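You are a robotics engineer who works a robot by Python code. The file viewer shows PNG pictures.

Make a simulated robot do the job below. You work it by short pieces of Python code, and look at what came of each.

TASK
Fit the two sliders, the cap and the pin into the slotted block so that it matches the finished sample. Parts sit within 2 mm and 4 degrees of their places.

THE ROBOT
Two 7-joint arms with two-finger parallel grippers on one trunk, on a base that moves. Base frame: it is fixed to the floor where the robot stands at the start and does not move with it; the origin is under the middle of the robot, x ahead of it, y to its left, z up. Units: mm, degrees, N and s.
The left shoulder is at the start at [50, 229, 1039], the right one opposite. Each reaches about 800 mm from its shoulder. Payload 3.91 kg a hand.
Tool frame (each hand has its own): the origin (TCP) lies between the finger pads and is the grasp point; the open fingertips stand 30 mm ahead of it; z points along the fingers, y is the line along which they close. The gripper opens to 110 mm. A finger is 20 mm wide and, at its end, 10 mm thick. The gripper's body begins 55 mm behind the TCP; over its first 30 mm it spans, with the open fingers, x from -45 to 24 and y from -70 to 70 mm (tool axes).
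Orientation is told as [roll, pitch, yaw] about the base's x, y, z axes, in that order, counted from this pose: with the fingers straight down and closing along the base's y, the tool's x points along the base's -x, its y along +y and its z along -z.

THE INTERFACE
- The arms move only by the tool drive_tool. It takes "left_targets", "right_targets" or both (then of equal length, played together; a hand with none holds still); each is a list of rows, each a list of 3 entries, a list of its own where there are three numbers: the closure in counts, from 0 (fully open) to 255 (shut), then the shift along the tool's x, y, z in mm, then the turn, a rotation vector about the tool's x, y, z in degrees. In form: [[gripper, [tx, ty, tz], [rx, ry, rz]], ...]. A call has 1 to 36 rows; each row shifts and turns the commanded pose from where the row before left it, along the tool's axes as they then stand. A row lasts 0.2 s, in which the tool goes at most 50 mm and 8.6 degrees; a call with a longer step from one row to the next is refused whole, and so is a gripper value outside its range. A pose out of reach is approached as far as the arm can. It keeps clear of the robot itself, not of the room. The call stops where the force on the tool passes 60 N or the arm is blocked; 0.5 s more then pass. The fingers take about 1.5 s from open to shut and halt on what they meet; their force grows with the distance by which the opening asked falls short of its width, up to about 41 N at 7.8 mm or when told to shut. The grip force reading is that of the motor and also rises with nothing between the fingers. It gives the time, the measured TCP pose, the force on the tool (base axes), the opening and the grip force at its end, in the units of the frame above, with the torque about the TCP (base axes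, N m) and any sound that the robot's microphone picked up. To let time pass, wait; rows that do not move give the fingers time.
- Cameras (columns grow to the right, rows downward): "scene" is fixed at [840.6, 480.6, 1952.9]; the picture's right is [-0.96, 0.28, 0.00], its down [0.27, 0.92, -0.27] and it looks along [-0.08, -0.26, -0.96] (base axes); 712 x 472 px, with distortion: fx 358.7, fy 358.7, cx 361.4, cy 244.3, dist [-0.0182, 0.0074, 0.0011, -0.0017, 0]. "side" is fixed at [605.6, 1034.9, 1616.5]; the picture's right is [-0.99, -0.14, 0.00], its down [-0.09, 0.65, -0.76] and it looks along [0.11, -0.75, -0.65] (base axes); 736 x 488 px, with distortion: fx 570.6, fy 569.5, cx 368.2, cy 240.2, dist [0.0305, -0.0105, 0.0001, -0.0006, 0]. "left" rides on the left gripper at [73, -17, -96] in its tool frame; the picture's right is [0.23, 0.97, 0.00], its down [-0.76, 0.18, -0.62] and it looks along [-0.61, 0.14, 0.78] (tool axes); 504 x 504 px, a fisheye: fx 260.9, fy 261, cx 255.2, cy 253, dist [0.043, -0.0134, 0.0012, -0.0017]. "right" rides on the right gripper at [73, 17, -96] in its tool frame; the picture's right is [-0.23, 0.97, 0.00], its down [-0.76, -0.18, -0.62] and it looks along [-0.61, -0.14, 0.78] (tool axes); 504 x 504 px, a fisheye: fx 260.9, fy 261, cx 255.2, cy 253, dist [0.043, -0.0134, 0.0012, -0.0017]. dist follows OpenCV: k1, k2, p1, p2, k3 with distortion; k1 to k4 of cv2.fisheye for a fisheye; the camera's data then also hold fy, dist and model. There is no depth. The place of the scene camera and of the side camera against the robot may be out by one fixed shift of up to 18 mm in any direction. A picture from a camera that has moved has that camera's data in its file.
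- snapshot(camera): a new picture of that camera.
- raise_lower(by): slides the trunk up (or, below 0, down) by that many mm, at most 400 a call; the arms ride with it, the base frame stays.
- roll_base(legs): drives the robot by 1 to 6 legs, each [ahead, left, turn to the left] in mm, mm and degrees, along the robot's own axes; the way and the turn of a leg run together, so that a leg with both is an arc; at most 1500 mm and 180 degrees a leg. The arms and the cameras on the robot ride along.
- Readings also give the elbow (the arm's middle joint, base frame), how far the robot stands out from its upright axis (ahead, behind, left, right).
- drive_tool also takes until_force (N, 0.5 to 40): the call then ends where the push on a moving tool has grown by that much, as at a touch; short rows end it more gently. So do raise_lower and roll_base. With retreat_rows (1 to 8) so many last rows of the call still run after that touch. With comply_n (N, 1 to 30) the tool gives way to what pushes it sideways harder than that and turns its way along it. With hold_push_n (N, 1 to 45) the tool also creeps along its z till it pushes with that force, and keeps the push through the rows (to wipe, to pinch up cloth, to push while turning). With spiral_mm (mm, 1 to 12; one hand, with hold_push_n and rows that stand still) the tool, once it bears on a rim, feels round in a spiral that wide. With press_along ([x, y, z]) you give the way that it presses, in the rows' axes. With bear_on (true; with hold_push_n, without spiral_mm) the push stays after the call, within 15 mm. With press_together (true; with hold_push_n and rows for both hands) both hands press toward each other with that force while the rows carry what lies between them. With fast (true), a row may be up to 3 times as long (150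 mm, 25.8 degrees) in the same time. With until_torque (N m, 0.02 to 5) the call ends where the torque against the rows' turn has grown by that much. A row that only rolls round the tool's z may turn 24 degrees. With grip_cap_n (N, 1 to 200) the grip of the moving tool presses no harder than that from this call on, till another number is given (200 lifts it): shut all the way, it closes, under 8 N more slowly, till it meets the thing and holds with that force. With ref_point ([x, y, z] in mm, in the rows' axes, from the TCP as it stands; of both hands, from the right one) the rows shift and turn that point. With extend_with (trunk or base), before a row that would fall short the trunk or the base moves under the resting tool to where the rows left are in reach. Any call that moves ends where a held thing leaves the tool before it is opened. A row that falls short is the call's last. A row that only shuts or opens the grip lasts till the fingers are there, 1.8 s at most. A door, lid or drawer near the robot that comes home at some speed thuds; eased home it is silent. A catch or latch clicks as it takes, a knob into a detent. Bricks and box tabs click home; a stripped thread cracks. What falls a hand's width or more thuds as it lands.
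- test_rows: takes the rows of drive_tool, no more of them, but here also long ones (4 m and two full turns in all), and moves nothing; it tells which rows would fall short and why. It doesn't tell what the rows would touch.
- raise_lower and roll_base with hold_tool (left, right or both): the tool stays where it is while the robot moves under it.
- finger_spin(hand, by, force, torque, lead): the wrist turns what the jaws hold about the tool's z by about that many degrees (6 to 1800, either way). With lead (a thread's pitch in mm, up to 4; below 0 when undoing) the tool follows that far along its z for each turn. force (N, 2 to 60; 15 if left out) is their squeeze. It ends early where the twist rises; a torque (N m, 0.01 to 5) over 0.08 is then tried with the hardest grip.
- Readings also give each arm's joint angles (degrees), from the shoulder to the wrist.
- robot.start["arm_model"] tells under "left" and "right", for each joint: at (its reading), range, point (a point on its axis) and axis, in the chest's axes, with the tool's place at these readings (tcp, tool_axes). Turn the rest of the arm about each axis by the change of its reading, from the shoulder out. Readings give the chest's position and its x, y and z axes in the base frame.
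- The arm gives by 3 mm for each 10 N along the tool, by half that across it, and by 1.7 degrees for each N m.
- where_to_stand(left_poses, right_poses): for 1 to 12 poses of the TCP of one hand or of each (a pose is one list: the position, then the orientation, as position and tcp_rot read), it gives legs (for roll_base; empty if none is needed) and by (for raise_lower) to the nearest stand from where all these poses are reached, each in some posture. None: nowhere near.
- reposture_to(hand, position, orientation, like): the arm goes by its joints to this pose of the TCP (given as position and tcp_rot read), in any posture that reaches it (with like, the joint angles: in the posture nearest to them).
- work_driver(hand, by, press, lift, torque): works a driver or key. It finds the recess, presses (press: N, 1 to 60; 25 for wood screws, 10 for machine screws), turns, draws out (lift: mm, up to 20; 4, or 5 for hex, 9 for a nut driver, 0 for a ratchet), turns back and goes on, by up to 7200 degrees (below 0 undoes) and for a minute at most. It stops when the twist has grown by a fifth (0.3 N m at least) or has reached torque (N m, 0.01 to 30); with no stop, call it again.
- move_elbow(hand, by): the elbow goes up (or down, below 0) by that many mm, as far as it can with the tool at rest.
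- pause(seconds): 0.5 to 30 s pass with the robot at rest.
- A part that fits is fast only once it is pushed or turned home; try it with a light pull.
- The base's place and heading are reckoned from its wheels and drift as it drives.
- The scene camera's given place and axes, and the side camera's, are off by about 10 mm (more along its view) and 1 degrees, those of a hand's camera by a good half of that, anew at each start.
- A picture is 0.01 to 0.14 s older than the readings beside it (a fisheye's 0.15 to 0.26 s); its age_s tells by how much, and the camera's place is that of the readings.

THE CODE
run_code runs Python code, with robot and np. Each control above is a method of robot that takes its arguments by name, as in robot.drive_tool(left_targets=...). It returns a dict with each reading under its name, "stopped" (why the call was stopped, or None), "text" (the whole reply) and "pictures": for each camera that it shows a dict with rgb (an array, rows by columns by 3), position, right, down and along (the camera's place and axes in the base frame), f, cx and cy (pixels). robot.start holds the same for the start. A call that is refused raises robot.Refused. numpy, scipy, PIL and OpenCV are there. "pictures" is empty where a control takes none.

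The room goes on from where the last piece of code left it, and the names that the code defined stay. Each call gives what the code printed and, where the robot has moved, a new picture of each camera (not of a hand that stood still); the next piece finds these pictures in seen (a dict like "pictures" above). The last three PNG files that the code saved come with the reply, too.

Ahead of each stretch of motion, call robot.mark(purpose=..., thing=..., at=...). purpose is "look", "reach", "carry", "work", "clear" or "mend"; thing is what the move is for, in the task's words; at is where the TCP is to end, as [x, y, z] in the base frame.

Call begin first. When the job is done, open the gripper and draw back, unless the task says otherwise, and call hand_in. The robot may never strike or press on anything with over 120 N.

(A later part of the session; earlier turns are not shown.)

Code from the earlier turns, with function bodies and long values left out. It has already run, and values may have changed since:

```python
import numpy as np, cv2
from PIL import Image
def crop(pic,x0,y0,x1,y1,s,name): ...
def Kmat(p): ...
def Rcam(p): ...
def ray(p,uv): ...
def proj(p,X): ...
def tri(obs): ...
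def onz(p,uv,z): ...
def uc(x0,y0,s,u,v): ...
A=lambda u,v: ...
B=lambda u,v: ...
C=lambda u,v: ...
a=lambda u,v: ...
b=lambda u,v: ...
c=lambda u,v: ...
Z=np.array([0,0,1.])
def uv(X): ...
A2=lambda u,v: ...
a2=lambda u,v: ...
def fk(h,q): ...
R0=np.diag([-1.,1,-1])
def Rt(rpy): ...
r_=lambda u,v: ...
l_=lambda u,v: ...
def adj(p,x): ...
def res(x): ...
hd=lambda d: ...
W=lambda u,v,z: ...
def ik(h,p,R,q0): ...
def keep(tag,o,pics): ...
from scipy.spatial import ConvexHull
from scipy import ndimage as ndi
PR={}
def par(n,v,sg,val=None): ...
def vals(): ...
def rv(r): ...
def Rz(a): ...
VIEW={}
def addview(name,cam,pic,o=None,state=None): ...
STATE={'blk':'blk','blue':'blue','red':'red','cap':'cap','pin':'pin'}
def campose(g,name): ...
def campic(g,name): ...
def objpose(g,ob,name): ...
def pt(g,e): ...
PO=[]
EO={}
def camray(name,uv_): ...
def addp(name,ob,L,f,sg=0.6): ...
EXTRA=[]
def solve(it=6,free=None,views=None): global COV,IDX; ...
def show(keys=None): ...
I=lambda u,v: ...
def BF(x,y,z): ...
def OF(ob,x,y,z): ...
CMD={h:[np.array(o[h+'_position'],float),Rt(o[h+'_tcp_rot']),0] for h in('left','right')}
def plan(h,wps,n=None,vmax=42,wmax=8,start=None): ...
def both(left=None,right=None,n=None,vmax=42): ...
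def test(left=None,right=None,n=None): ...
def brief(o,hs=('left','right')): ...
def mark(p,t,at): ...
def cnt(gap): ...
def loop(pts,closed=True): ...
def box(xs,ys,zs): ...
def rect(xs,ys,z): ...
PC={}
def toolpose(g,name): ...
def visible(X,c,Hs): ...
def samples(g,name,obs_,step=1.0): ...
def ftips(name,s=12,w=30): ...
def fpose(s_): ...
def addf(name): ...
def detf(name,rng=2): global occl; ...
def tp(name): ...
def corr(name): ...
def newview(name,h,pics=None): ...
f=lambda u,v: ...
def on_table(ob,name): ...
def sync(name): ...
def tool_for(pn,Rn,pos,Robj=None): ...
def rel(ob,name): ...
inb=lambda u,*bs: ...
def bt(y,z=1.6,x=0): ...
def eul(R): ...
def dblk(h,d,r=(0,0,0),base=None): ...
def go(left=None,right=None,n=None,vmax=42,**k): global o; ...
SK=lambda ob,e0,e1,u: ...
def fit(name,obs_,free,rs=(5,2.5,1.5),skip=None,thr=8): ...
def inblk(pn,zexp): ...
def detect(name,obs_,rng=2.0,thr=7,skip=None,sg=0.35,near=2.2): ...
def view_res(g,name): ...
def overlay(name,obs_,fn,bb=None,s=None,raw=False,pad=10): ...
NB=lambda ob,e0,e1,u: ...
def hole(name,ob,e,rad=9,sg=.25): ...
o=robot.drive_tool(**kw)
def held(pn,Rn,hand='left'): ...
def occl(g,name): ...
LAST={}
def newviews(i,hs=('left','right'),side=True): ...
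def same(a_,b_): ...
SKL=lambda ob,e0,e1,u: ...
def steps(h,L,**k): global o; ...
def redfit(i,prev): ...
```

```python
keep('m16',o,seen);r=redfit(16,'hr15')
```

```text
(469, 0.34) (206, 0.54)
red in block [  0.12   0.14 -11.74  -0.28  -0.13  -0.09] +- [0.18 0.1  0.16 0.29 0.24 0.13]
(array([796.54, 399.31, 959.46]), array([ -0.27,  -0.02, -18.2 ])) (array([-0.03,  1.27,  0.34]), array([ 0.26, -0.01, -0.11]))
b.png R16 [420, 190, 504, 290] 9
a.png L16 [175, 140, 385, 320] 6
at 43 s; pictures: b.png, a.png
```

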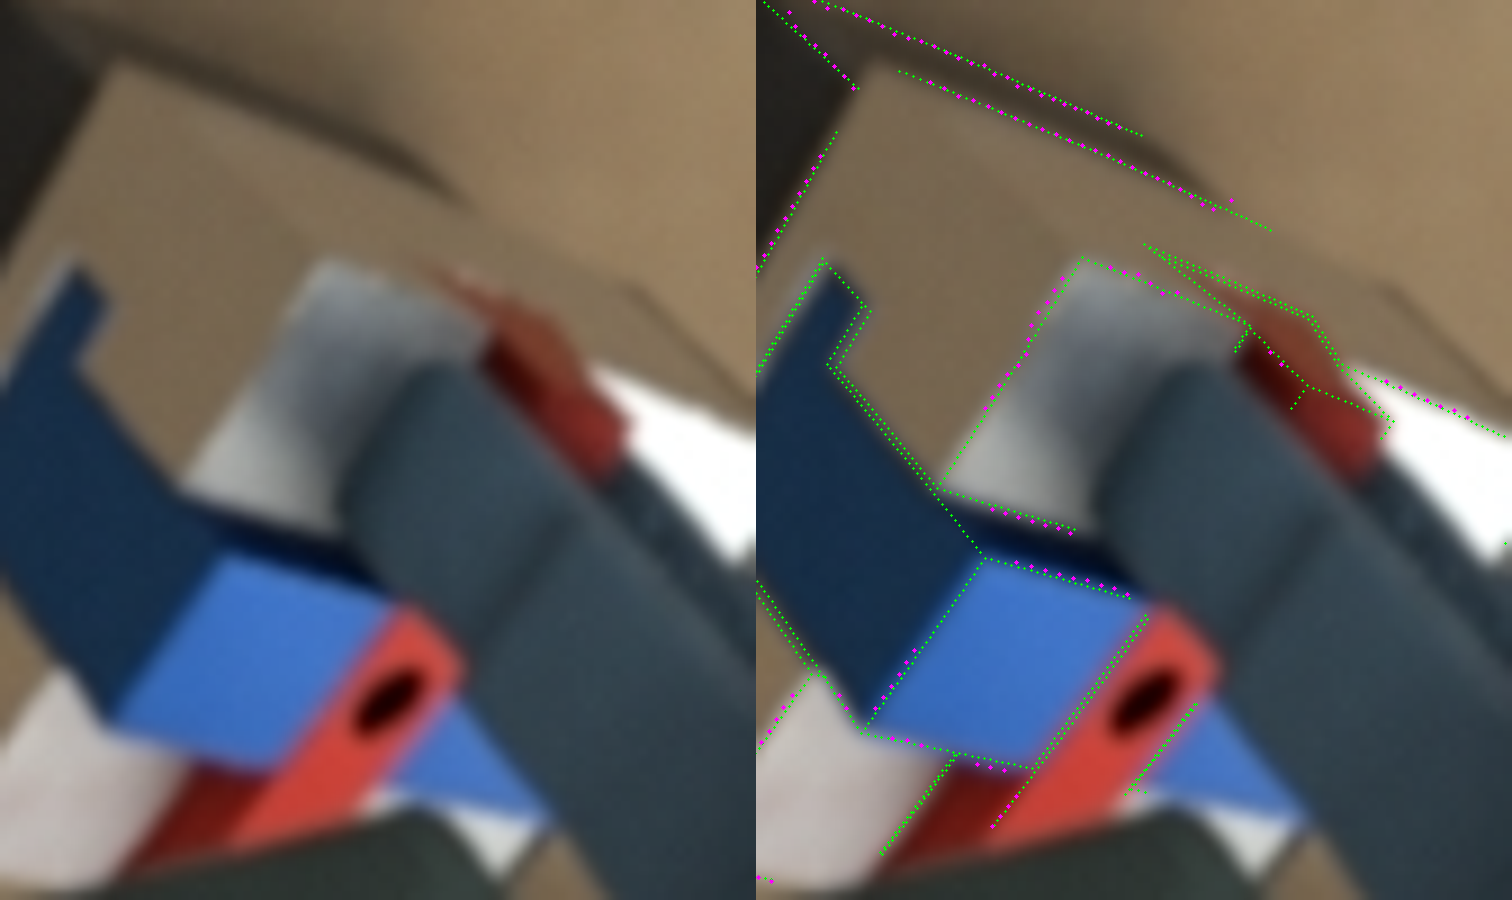

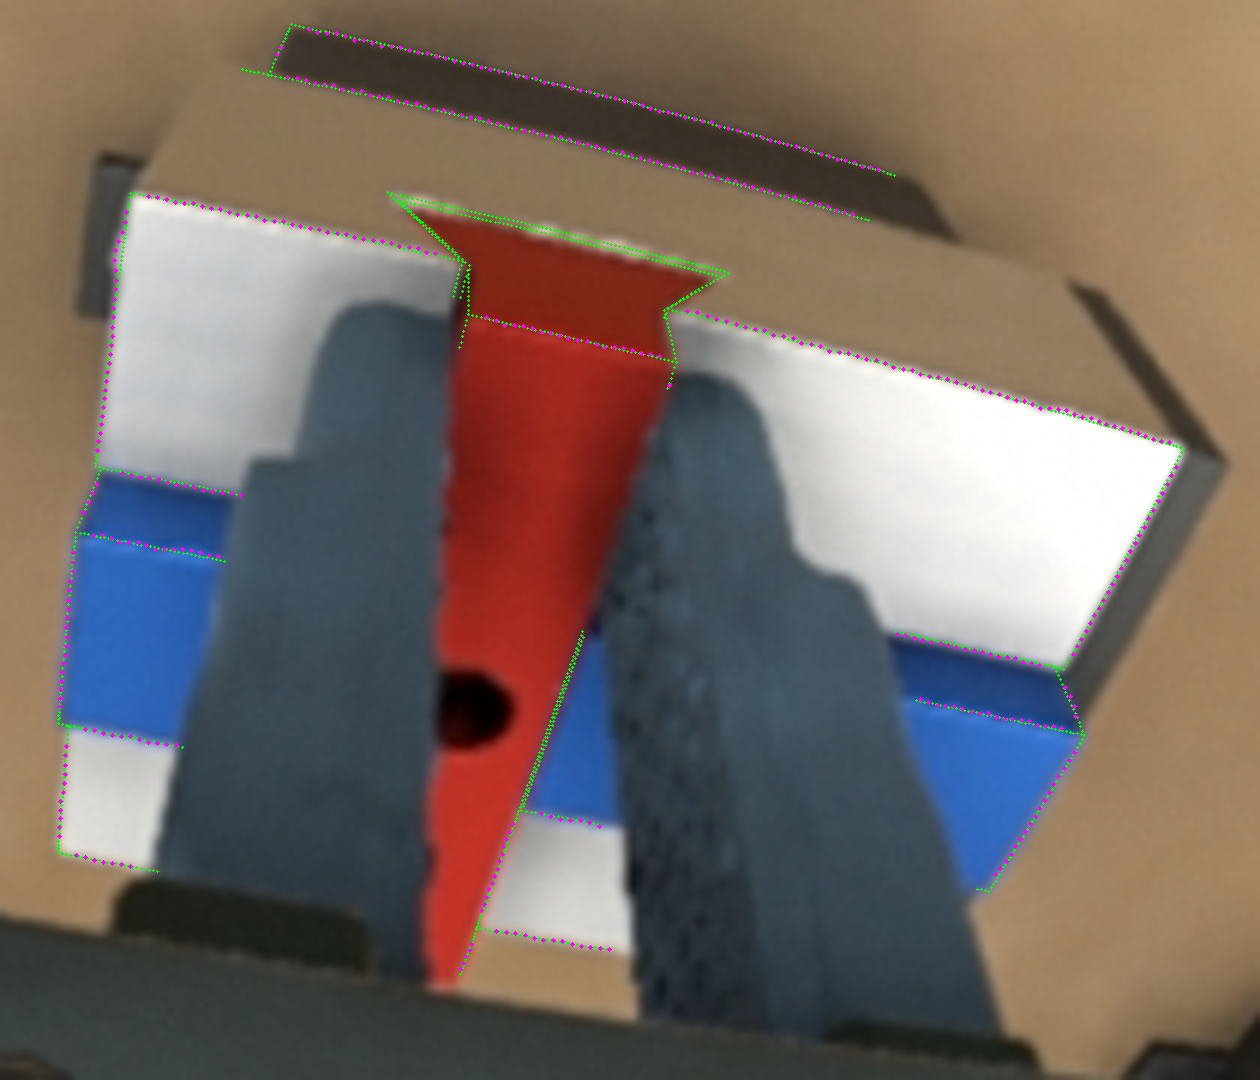

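```python
mark('clear','red slider',BF(-30,200,70))
o=robot.drive_tool(left_targets=[[cnt(40),[0,0,0],[0,0,0]]]);CMD['left'][2]=cnt(40);brief(o,['left'])
```

```text
t 43.7 stopped None chest z 1039.8
left [797.0, 398.5, 960.6] [0.2, 0.0, -18.1] F [0.5, 0.6, 0.6] T [0.01, -0.03, 0.0] gap 39.8 0.0 [97.6, 47.0, -77.8, 113.9, -77.8, 104.2, -111.2]
left_mean force: [-0.5, -0.53, -0.59]
right_mean force: [-0.03, 0.08, -2.37]
left joints allow a turn about the tool's z of: [60.0, -290.0]
at 44 s; pictures: scene, left, side
```

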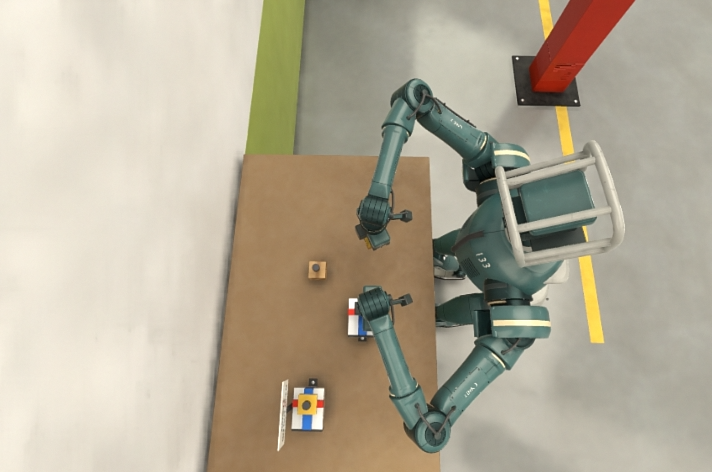

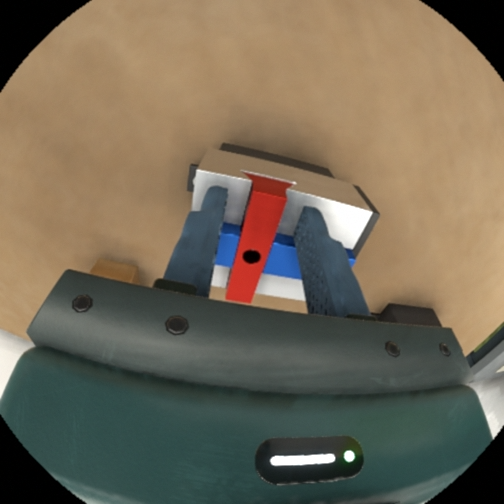

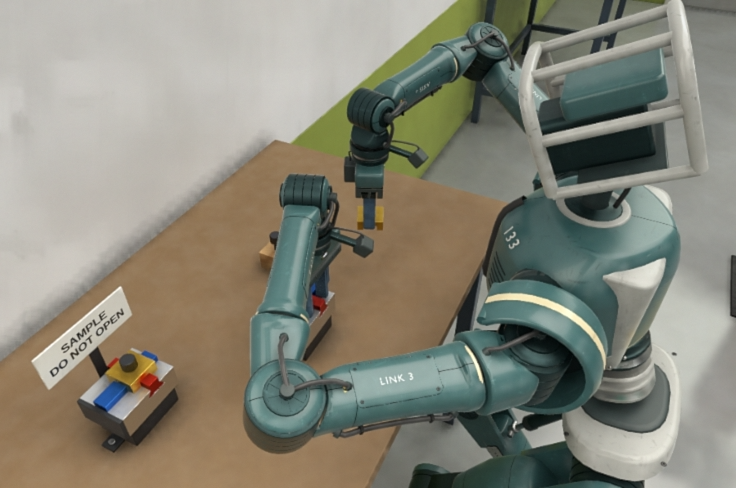

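```python
keep('m17',o,seen)
par('ir',[0,0,0],[1.5,.5,.4]);STATE['red']=inblk('ir','-dd');par('ib2',PR['ib'][0],[.3,.3,.2]);STATE['blue']=inblk('ib2','-D')
newviews(17,side=False);same('R17','R16');solve(2,free=['n_R17'],views=['R17'])
hole('L17','red','0,0,rH',11,.15)
for r_ in(3,1.5):
    detect('R17',['blk','blue','red','ped'],rng=1.5,skip=lambda ob,e0,e1,u:(ob in('blk','blue') and u[0]<445 and u[1]<262))
    detect('L17',['red','blk','blue','ped'],rng=r_,near=2.2,skip=lambda ob,e0,e1,u:inb(u,[150,275,200,310]))
    solve(3,free=['n_R17','n_L17','ir','ib2'],views=['L17','R17'])
hole('R17','red','0,0,rH',6,.3)
c_=solve(2);print(c_['L17'],c_['R17']);show(['ir','ib','ib2','rl','a','rH','bH','D','dd','blk','pin','pz','zt'])
overlay('L17',['blk','red','blue','ped'],'a.png',bb=[185,160,325,315],s=6,raw=True)
g=vals();ya=g['blk'][2];dr,er=corr('R17');print(dr,er)
p,e=tool_for('hc2',R0,[0,0,16]);print(p,e)
wl=[(*dblk('left',[0,8,30]),cnt(50)),(BF(-20,205,75),ya-25,cnt(50))]
wr=[(BF(-22,-185,70),ya+22),(p+dr,e+er)]
test(wl,wr);test(wl,wr+[(p+dr-16*Z,e+er)])
```

```text
hole [251.17 256.2 ] r px 8.26538331078481
hole [464.29 266.84] r px 3.6760049713218974
(448, 0.38) (206, 0.75)
ir [0.84 0.22 0.08] [0.1  0.09 0.14]
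ib [ 0.01 -0.05  0.  ] [0.04 0.05 0.05]
ib2 [ 0.02 -0.36 -0.02] [0.07 0.13 0.11]
blk [820.35 391.   -18.32] [0.23 0.22 0.05]
pin [912.75 225.46 -18.22] [0.34 0.27 0.14]
rl 39.70(0.06)  a 39.98(0.05)  rH 21.68(0.07)  bH 41.73(0.14)  D 31.81(0.14)  dd 12.00(0.09)  pz 74.82(0.51)  zt 848.05(0.40)  
a.png L17 [185, 160, 325, 315] 6
[-1.35  2.15  0.4 ] [0.02 0.1  0.14]
[821.19 390.71 985.17] [ -0.01   0.25 -18.38]
8 every row is in reach
8 every row is in reach
at 44 s; pictures: scene, side, a.png
```

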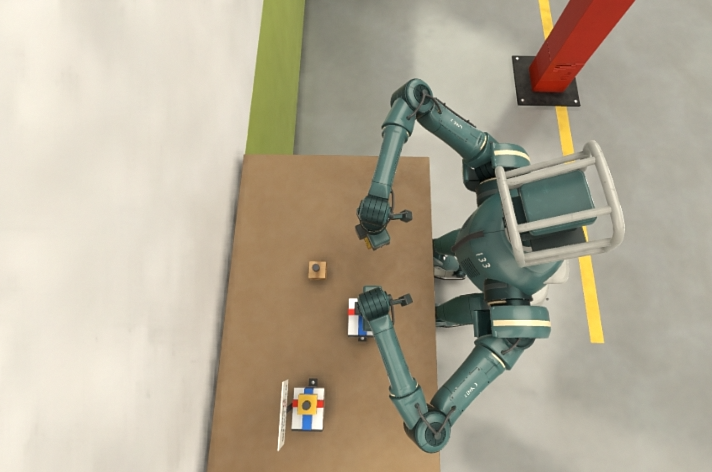

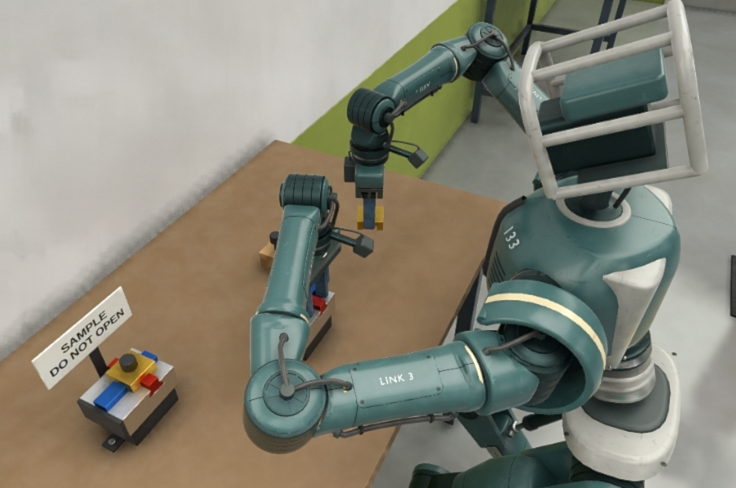

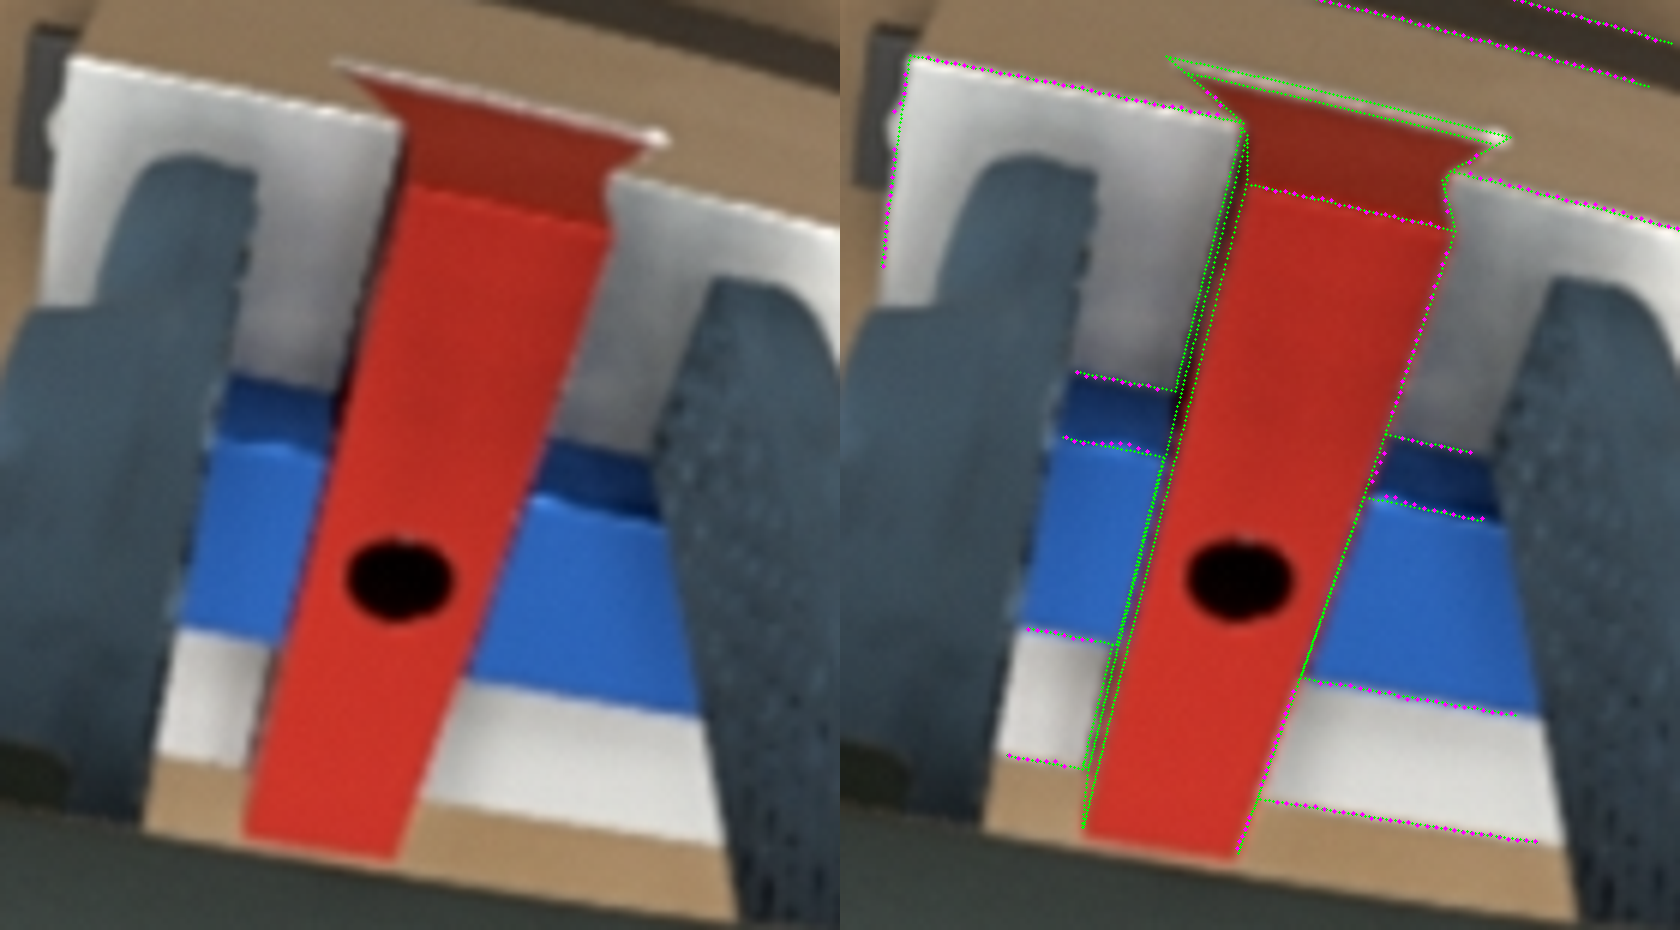

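```python
mark('carry','cap',p-16*Z)
go(wl,wr,n=12)
```

```text
aim left [ 865.81  591.89 1002.94] cmd [ 865.81  591.89 1002.94]
 in block axes: pos [-17.86 204.56  75.06] F [ 0.13  0.25 -0.2 ] T [ 0.01 -0.03  0.  ]
aim right [819.84 392.85 985.57] cmd [819.84 392.85 985.57]
 in block axes: pos [ 2.01 -0.81 57.36] F [-0.92  0.22 -1.5 ] T [ 0.   -0.01 -0.01]
t 46.6 stopped None chest z 1038.9
left [867.7, 590.8, 1003.0] [-0.2, 0.0, -43.1] F [0.2, 0.2, -0.2] T [0.0, -0.03, 0.0] gap 49.7 0.1 [105.6, 71.9, -80.3, 102.2, -79.2, 112.8, -172.2]
right [822.0, 389.6, 985.3] [-0.1, 0.3, -18.3] F [-0.8, 0.5, -1.5] T [0.0, -0.01, -0.01] gap 47.4 40.7 [117.5, -21.8, -102.1, 50.3, -56.0, 90.2, -110.3]
left joints allow a turn about the tool's z of: [0.0, -340.0]
right joints allow a turn about the tool's z of: [20.0, -60.0]
at 47 s; pictures: scene, right, left, side
```

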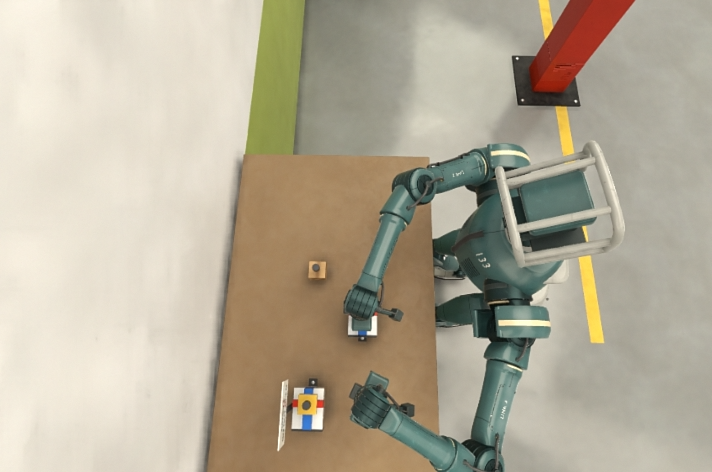

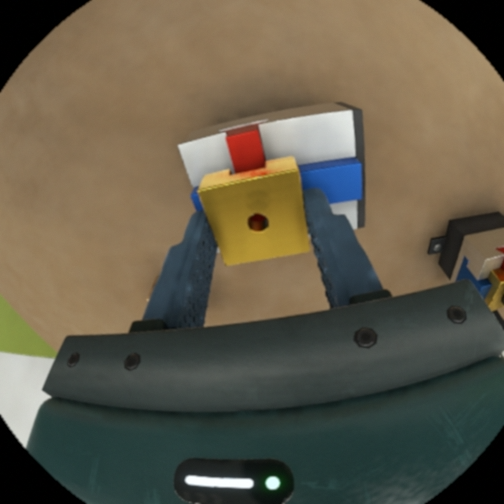

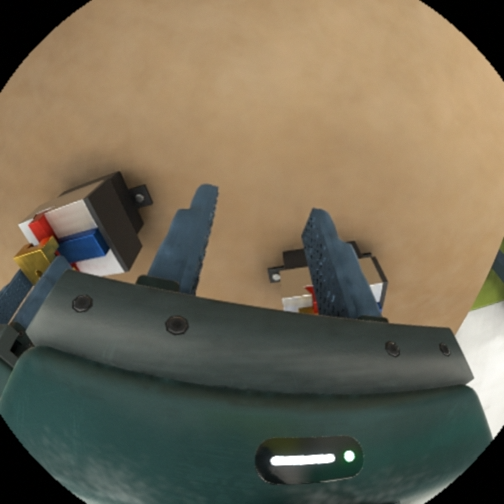

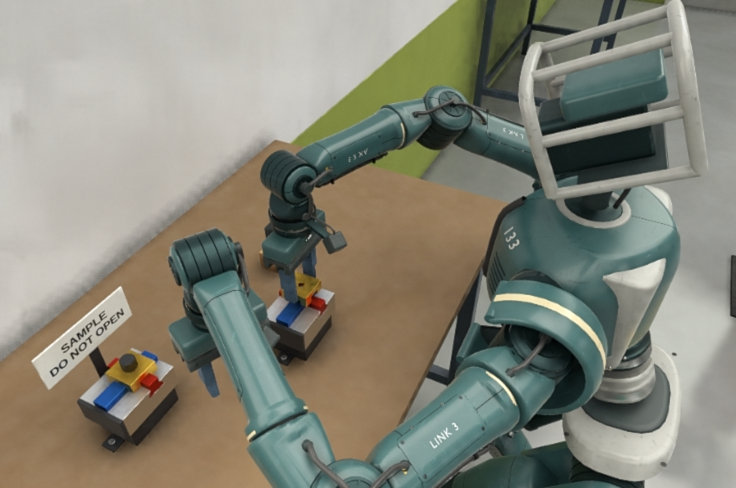

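```python
keep('m18',o,seen)
par('hc3',PR['hc2'][0],10);STATE['cap']=held('hc3',R0,'right');EXTRA.append(lambda g:(g['hc3']-g['hc2'])/np.array([.15,.1,.15,.2,.3,.1]))
newviews(18);hole('R18','cap','0,0,cH',17)
ALL=['blk','blue','red','cap','ped']
for r_ in(4,2.5,1.5):
    detect('R18',ALL,rng=r_,near=2.2 if r_<3 else 3,thr=8 if r_<3 else 12)
    detect('L18',ALL,rng=min(r_,2.5),skip=lambda ob,e0,e1,u:u[1]>255+abs(u[0]-58)*.6)
    detect('sd18',ALL,rng=1.5,near=2,skip=lambda ob,e0,e1,u:u[0]<272 or u[1]>335)
    solve(3,free=['n_R18','n_L18','hc3'],views=['L18','R18','sd18'])
c_=solve(2);print(c_['L18'],c_['R18'],c_['sd18']);show(['ir','ib2','hc2','hc3','cH','ch','c1','c2','cs'])
r=rel('cap','R18');print(tp('R18'),corr('R18'))
overlay('R18',ALL,'a.png',s=5);overlay('L18',ALL,'b.png',bb=[5,195,125,295],s=7,raw=True)
```

```text
hole [257.62 220.69] r px 10.180397401951325
(279, 0.53) (527, 0.63) (129, 0.87)
ir [0.75 0.17 0.16] [0.07 0.07 0.12]
ib2 [ 0.11 -0.07 -0.17] [0.05 0.07 0.07]
hc2 [ 0.64  0.03 41.44  0.09  0.04 -0.06] [0.27 0.22 0.36 0.17 0.15 0.1 ]
hc3 [ 0.71 -0.   41.44  0.19  0.94 -0.1 ] [0.27 0.22 0.35 0.19 0.16 0.1 ]
cH 19.86(0.11)  ch 10.00(0.13)  c1 12.50(3.00)  c2 9.51(0.15)  cs 23.92(0.05)  
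cap in block [ 0.63 -0.03 15.31 -0.22  1.29  0.28] +- [0.1  0.1  0.19 0.21 0.17 0.1 ]
(array([821.85, 390.43, 984.69]), array([ -0.03,   0.35, -18.16])) (array([-2.01,  2.42,  0.88]), array([ 0.03, -0.01, -0.08]))
a.png R18 [167, 95, 371, 275] 5
b.png L18 [5, 195, 125, 295] 7
at 47 s; pictures: a.png, b.png
```

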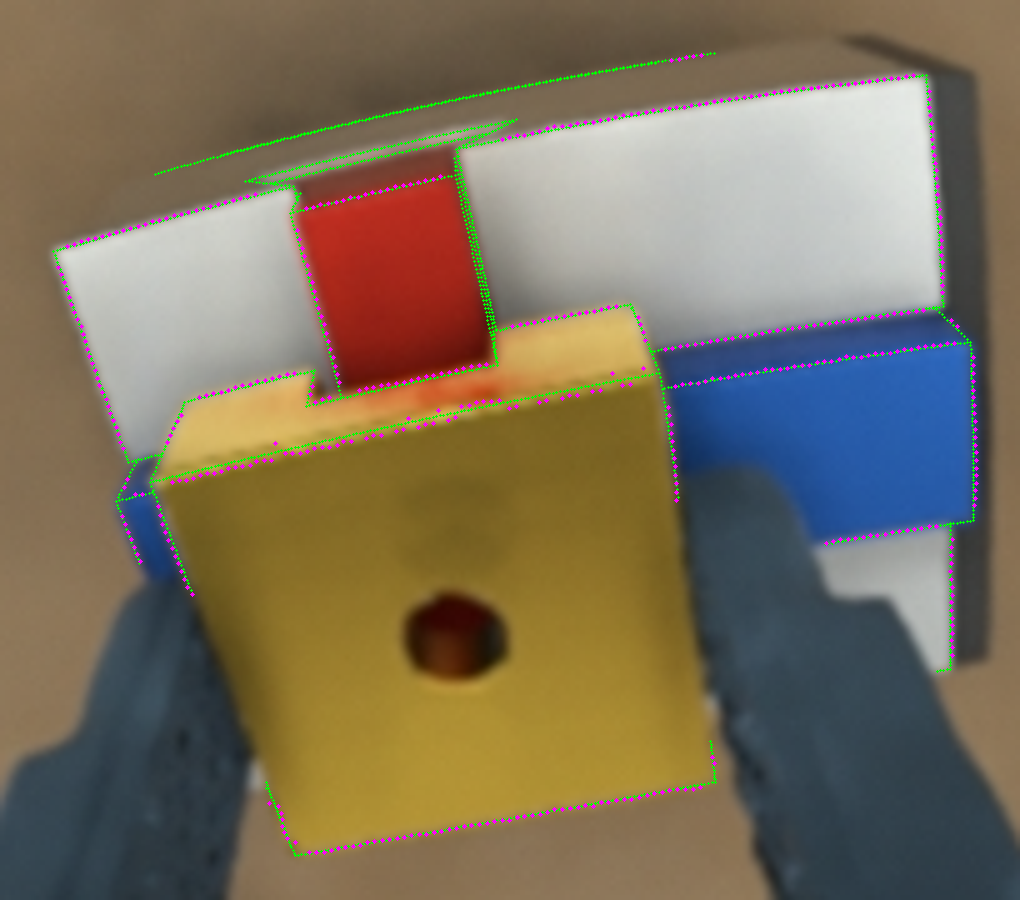

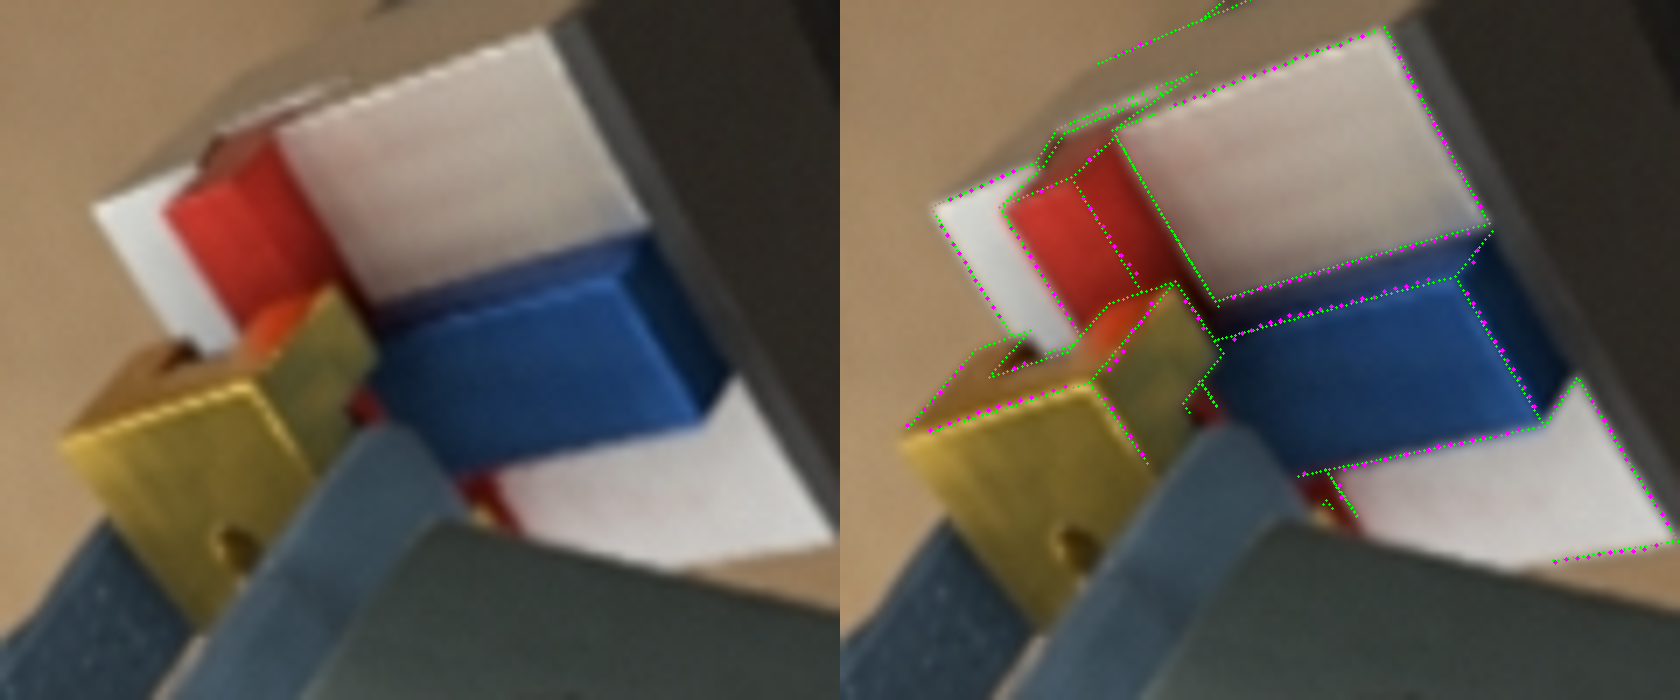

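```python
rr=[.1,-.4,-.25]
go(None,[dblk('right',[-.8,.1,-3],rr),dblk('right',[-.8,.1,-16.8],rr)],n=8,until_force=5)
```

```text
aim right [819.11 393.2  968.77] cmd [819.11 393.2  968.77]
 in block axes: pos [ 1.14 -0.08 42.55] F [ 0.35 -1.36  0.  ] T [0.06 0.03 0.  ]
t 48.5 stopped None chest z 1039.0
right [821.4, 390.5, 970.5] [0.0, -0.2, -18.7] F [-0.1, -1.4, 0.0] T [0.07, 0.01, 0.0] gap 47.4 41.2 [116.3, -21.3, -103.0, 52.8, -57.1, 87.9, -108.7]
right joints allow a turn about the tool's z of: [40.0, -60.0]
at 49 s; pictures: scene, right, side
```

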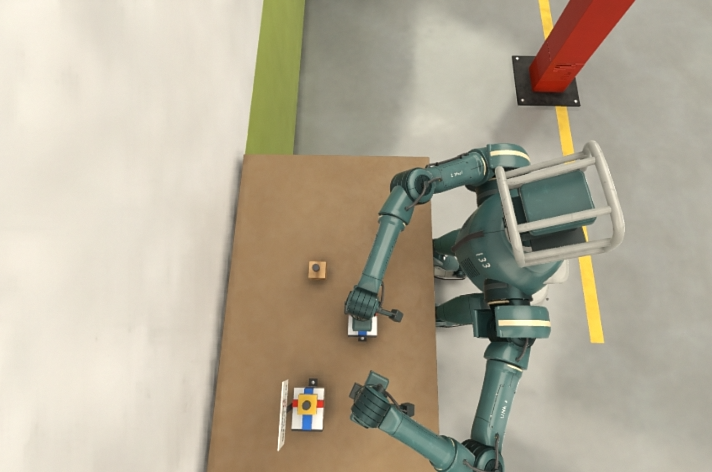

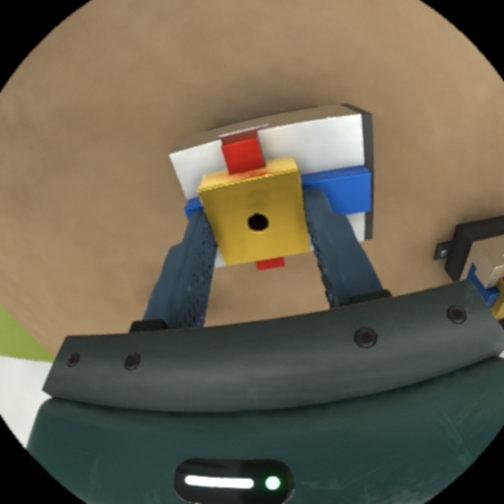

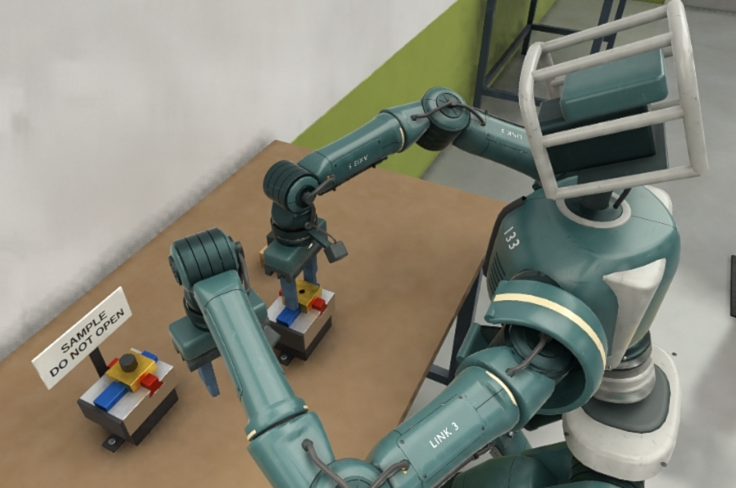

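```python
keep('m19',o,seen)
par('hc4',PR['hc2'][0],10);STATE['cap']=held('hc4',R0,'right');EXTRA.append(lambda g:(g['hc4']-g['hc2'])/np.array([.15,.1,.15,.2,.2,.1]))
newviews(19);hole('R19','cap','0,0,cH',17);same('L19','L18');solve(2,free=['n_L19'],views=['L19'])
NT=lambda ob,e0,e1,u:ob=='cap' and e0.startswith('-cs') and e1.startswith('-cs') and e0.endswith('cH') and e1.endswith('cH')
for r_ in(4,2.5,1.5):
    detect('R19',ALL,rng=r_,near=2.2 if r_<3 else 3,thr=8 if r_<3 else 12,skip=NT)
    detect('L19',ALL,rng=min(r_,2),skip=lambda ob,e0,e1,u:u[1]>252+abs(u[0]-68)*.6)
    solve(3,free=['n_R19','n_L19','hc4'],views=['L19','R19'])
c_=solve(1);print(c_['L19'],c_['R19']);show(['ir','ib2','hc2','hc4','cH','ch','c1','c2','cs'])
r=rel('cap','R19');print(tp('R19'),corr('R19'))
overlay('R19',ALL,'a.png',s=5);overlay('L19',ALL,'b.png',bb=[5,195,125,295],s=7,raw=True)
```

```text
hole [257.54 221.33] r px 10.093815480674532
(258, 0.76) (512, 0.62)
ir [0.79 0.18 0.1 ] [0.06 0.06 0.09]
ib2 [ 0.14 -0.05 -0.06] [0.05 0.06 0.06]
hc2 [ 0.64  0.06 41.33  0.1   0.12 -0.09] [0.26 0.22 0.33 0.15 0.14 0.09]
hc4 [ 0.56 -0.01 41.38  0.08  0.23 -0.15] [0.25 0.22 0.33 0.18 0.18 0.1 ]
cH 19.78(0.10)  ch 9.96(0.12)  c1 13.03(0.34)  c2 9.48(0.15)  cs 23.90(0.04)  
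cap in block [ 0.38  0.25  0.06 -0.07  0.27 -0.18] +- [0.08 0.08 0.16 0.18 0.19 0.09]
(array([821.26, 390.86, 969.41]), array([  0.01,   0.04, -18.67])) (array([-2.15,  2.35, -0.64]), array([ 0.09, -0.09,  0.18]))
a.png R19 [158, 96, 380, 280] 5
b.png L19 [5, 195, 125, 295] 7
at 49 s; pictures: a.png, b.png
```

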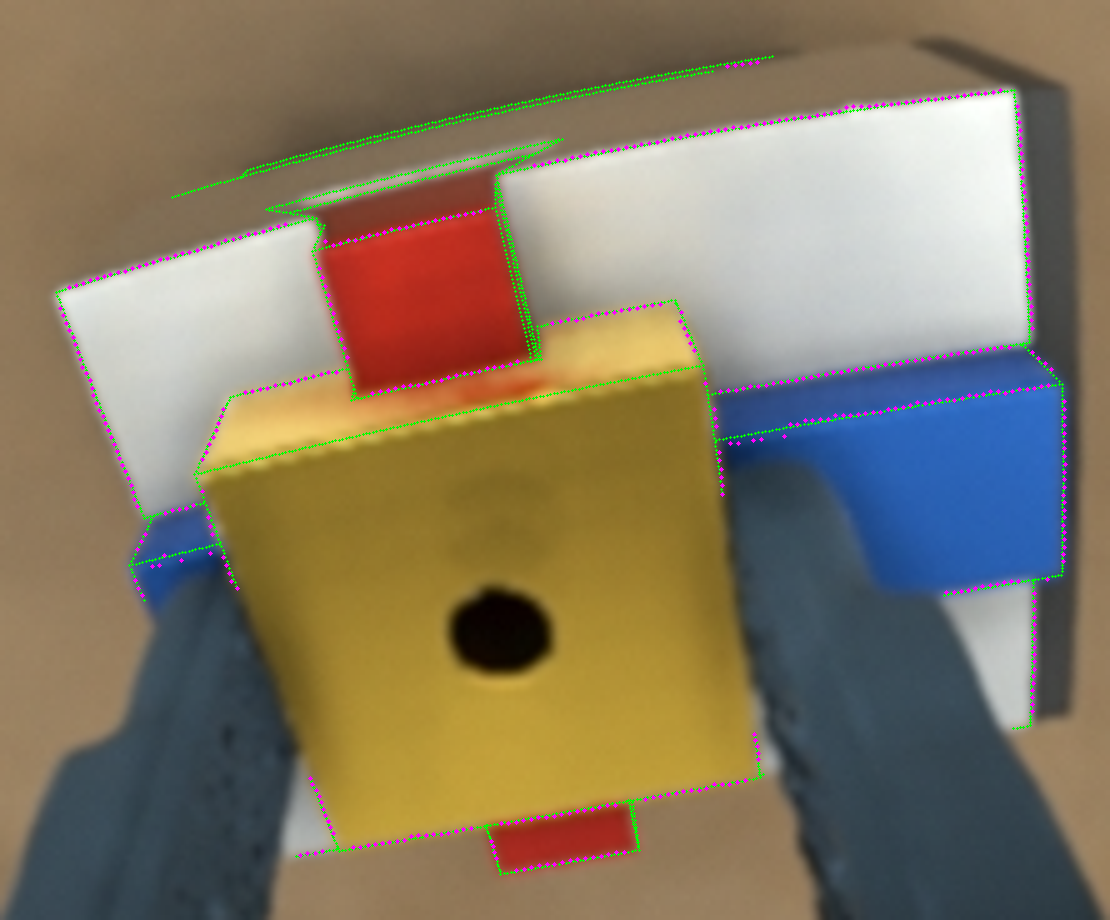

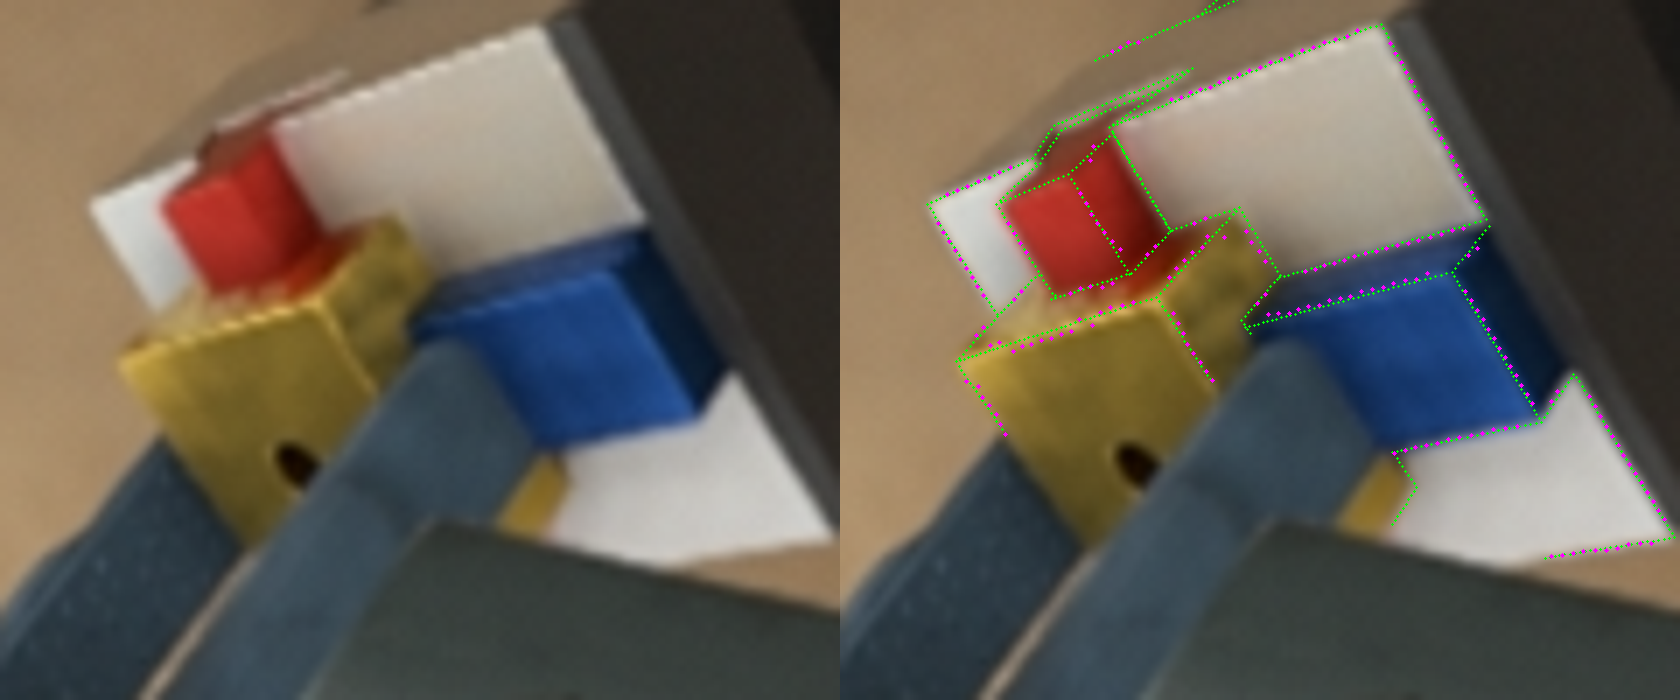

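```python
g=vals();ya=g['blk'][2];dl=np.array([0,1.5,0])
zr=lambda c:[c,[0,0,0],[0,0,0]]
CMD['right'][2]=cnt(66)
rr_,er_=plan('right',[(*dblk('right',[-1,-3,22]),cnt(72)),(BF(-15,-70,72),ya+8),(BF(-55,-240,75),ya+27,cnt(80))],n=10)
rl_,el_=plan('left',[(BF(85,-10,72),ya-6),(OF('pin',0,0,122)+dl,ya,cnt(48))],n=13)
RT=[zr(cnt(66))]+rr_+[zr(cnt(80))]*7;LT=[zr(CMD['left'][2])]*5+rl_
t=robot.test_rows(left_targets=LT,right_targets=RT)['text'];print(t)
if 'every row' in t:
    mark('clear','cap',er_[0]);o=robot.drive_tool(right_targets=RT[:1]);brief(o,['right'])
    mark('reach','pin',OF('pin',0,0,92));o=robot.drive_tool(left_targets=LT[1:],right_targets=RT[1:]);brief(o);CMD['left']=el_;CMD['right']=er_;print(el_[0],er_[0])
```

```text
every row is in reach
t 49.3 stopped None chest z 1039.0
right [821.6, 390.6, 970.5] [0.0, -0.2, -18.7] F [-0.1, -0.3, 2.0] T [0.0, 0.01, 0.04] gap 66.3 0.1 [116.3, -21.4, -103.0, 52.7, -57.1, 87.9, -108.7]
left_mean force: [-0.26, -0.18, -0.14]
right_mean force: [-0.25, -0.36, 1.57]
right joints allow a turn about the tool's z of: [40.0, -60.0]
t 53.3 stopped None chest z 1038.9
left [915.2, 223.8, 970.5] [0.1, -0.3, -18.4] F [0.1, 0.1, 0.5] T [-0.01, 0.04, 0.0] gap 46.8 0.0 [102.2, 9.1, -87.5, 57.2, -82.4, 100.1, -131.3]
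right [692.3, 178.1, 1004.3] [0.1, 0.1, 8.4] F [-0.1, 0.3, 0.6] T [-0.02, -0.01, -0.02] gap 78.4 0.1 [124.1, 27.3, -98.9, 108.7, -59.0, 87.7, -128.1]
left joints allow a turn about the tool's z of: [40.0, -310.0]
right joints allow a turn about the tool's z of: [340.0, -50.0]
[912.63 226.93 970.1 ] [ 692.57  180.41 1002.97]
at 53 s; pictures: scene, right, left, side
```

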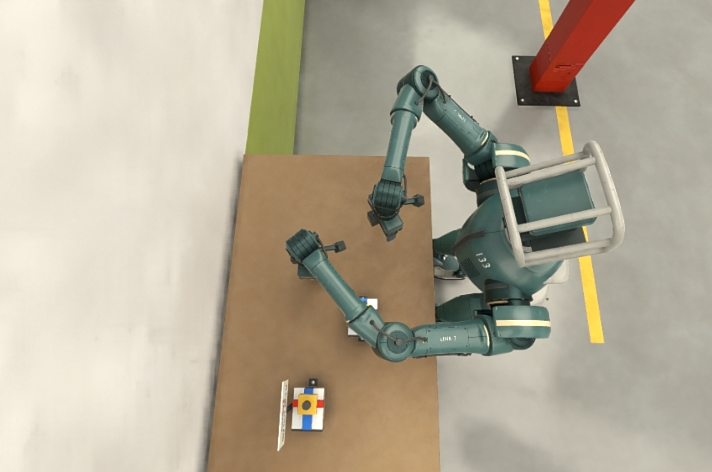

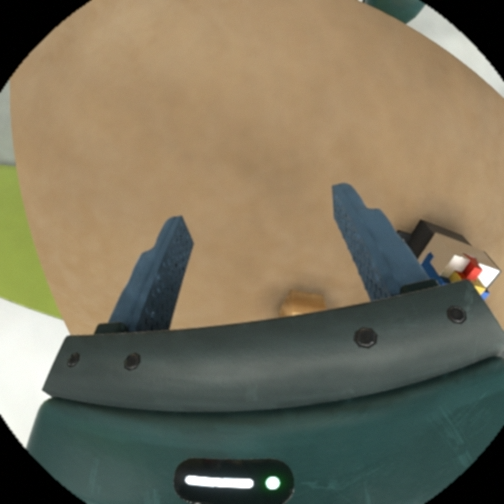

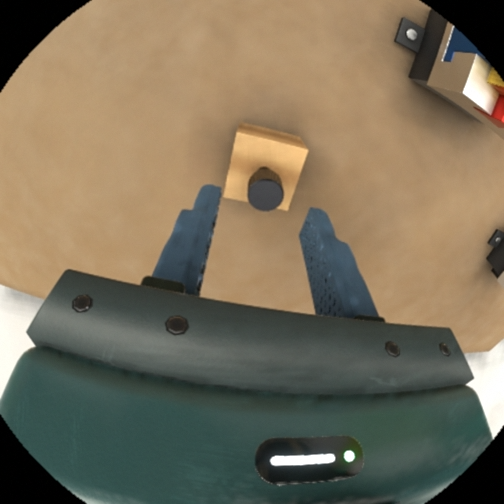

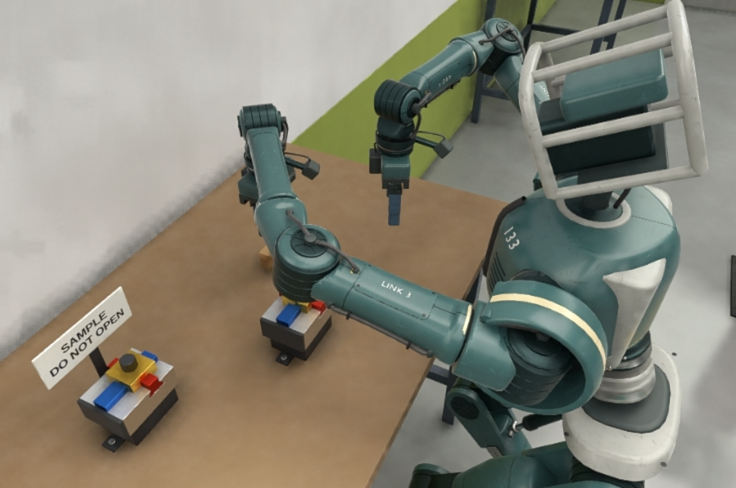

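```python
keep('m20',o,seen)
par('ic',[.38,.25,-.18],[.3,.3,.3]);STATE['cap']=inblk('ic','0')
par('sr',4,1);par('pL',70,10);par('pp',[0,0,0,0],[1,1,1.5,1.5])
def pn_hold(g,name):
    R,t=objpose(g,'pin',name);x=g['pp'];return R@rv([x[2],x[3],0]),t+R@np.array([x[0],x[1],g['pz']])
STATE['pn']=pn_hold
for v in VIEW.values():v['state']['pn']=pn_hold
PO[:]=[p_ for p_ in PO if p_[2]!='0,0,pz' or p_[0] in('sc0',)]
newviews(20)
def edge_at(name,u_,n_,rng,thr):
    v=VIEW[name]
    if 'co' not in v: v['co']=[ndi.spline_filter(v['pic']['rgb'][:,:,i].astype(float)) for i in range(3)]
    ts=np.arange(-rng-2,rng+2.01,0.125);pr=0
    for k in(-.6,0,.6):
        Q=u_+np.outer(ts,n_)+k*np.array([n_[1],-n_[0]]);pr=pr+np.array([ndi.map_coordinates(c_,[Q[:,1],Q[:,0]],prefilter=False) for c_ in v['co']]).T/3
    G=np.linalg.norm(ndi.gaussian_filter1d(pr,3,axis=0,order=1,mode='nearest'),axis=1)*8
    pk=[j for j in range(16,len(ts)-16) if G[j]>=G[j-1] and G[j]>G[j+1] and G[j]>thr and G[j]>.45*G[max(0,j-20):j+21].max()]
    if not pk:return None
    j=max(pk,key=lambda j:G[j]*np.exp(-ts[j]**2/(2*(rng*.8)**2)));t=ts[j]+0.0625*(G[j-1]-G[j+1])/(G[j-1]-2*G[j]+G[j+1])
    a_,b_=pr[j-14],pr[j+14];w=(a_-b_)**2;w/=w.sum()+1e-9;La,Lb=w@a_,w@b_
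    return np.r_[camray(name,u_+t*n_),(La-Lb)/(La+Lb),np.sign(La-Lb)*np.clip((max(La,Lb)-225)/30,0,1)**2]
def pin_samples(name,zmax=None,tip=False):
    g=vals();R,t=objpose(g,'pn',name);cp=campic(g,name);c=R.T@(cp['position']-t);a0=np.arctan2(c[1],c[0]);L=[]
    def ring(r,z,angs):
        for a_ in angs:
            cs_,sn=np.cos(a_),np.sin(a_);L.append(('%s*%.4f+%.4f,%s*%.4f-%.4f,%s'%(r,cs_,sn,r,sn,cs_,z),'%s*%.4f-%.4f,%s*%.4f+%.4f,%s'%(r,cs_,sn,r,sn,cs_,z)))
    ring('pr','0',np.linspace(0,2*np.pi,20,endpoint=False));ring('pr','-ph',a0+np.linspace(-1.2,1.2,8))
    if tip: ring('sr','-pL',a0+np.linspace(-1.1,1.1,5))
    for r_,zs in(('pr',np.linspace(3,g['ph']-3,4)),('sr',np.arange(g['ph']+2,zmax or g['pL']-4,2.5))):
        da=np.arccos(g[r_]/np.hypot(c[0],c[1]))
        for a_ in(a0-da,a0+da):
            for z in zs:L.append(tuple('%s*%.4f,%s*%.4f,%.2f'%(r_,np.cos(a_),r_,np.sin(a_),-z+d) for d in(1,-1)))
    A_=np.array([R@pt(g,e[0])+t for e in L]);B_=np.array([R@pt(g,e[1])+t for e in L]);X=(A_+B_)/2
    an=np.linspace(0,2*np.pi,32,endpoint=False);Hs=occl(g,name)+[ConvexHull(np.array([R@np.array([g['pr']*np.cos(a_),g['pr']*np.sin(a_),z])+t for a_ in an for z in(0,-g['ph'])])).equations]
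    v=visible(X,cp['position'],Hs);u=proj(cp,X);tg=proj(cp,B_)-proj(cp,A_);tg/=np.linalg.norm(tg,axis=1)[:,None]
    return [(L[i],u[i],np.array([-tg[i,1],tg[i,0]])) for i in range(len(L)) if v[i]]
def detpin(name,rng=2,thr=5,zmax=None,tip=False,skip=None):
    EO[name]=[e for e in EO.get(name,[]) if e[0]!='pn']
    for e,u,n_ in pin_samples(name,zmax,tip):
        if skip and skip(e,u):continue
        d=edge_at(name,u,n_,rng,thr)
        if d is not None:EO[name].append(('pn',e[0],e[1],d[None],.35))
def ovpin(name,obs_,fn,bb,s,raw=True):
    overlay(name,obs_,fn,bb=bb,s=s,raw=raw);im=np.array(Image.open(fn));off=(bb[2]-bb[0])*s if raw else 0
    for e,u,n_ in pin_samples(name,None,True):
        q=(u-np.array(bb[:2])+.5)*s-.5+[off,0];d=np.array([n_[1],-n_[0]])*5;cv2.line(im,tuple(np.round(q-d).astype(int).tolist()),tuple(np.round(q+d).astype(int).tolist()),(0,255,255),1)
    Image.fromarray(im).save(fn)
for r_ in(5,2):
    detect('L20',['pin','ped'],rng=r_,thr=10);solve(3,free=['n_L20'],views=['L20'])
PC['pin']=PC['pin'][:1]
for k in range(2):
    for n in['L2','L5','L6','L20','sd0','sd10','L1']:detpin(n,rng=2-.5*k,zmax=30)
    solve(3,free=['n_L20','pp','pz','pr','ph','sr'],views=['L2','L5','L6','L20','sd0','sd10','L1'])
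solve(1);show(['pin','pp','pz','pr','ph','sr','hh','n_L20','zt']);print(tp('L20'),corr('L20'))
ovpin('L20',['pin'],'a.png',[215,115,315,220],7);ovpin('L6',['pin'],'b.png',[15,40,135,130],7)
```

```text
pin [912.73 225.35 -18.21] [0.28 0.23 0.12]
pp [ 0.04  0.2  -0.32  0.16] [0.14 0.07 0.28 0.34]
n_L20 [ 1.08  0.58 -0.18 -0.19  0.03 -0.  ] [0.37 0.36 0.26 0.09 0.1  0.07]
pz 75.18(0.23)  pr 10.89(0.04)  ph 15.71(0.16)  sr 5.09(0.22)  hh 39.83(0.26)  zt 848.07(0.36)  
(array([914.56, 223.2 , 970.8 ]), array([ -0.17,  -0.26, -18.3 ])) (array([-1.93,  3.73, -0.7 ]), array([ 0.17,  0.26, -0.03]))
a.png L20 [215, 115, 315, 220] 7
b.png L6 [15, 40, 135, 130] 7
at 53 s; pictures: a.png, b.png
```

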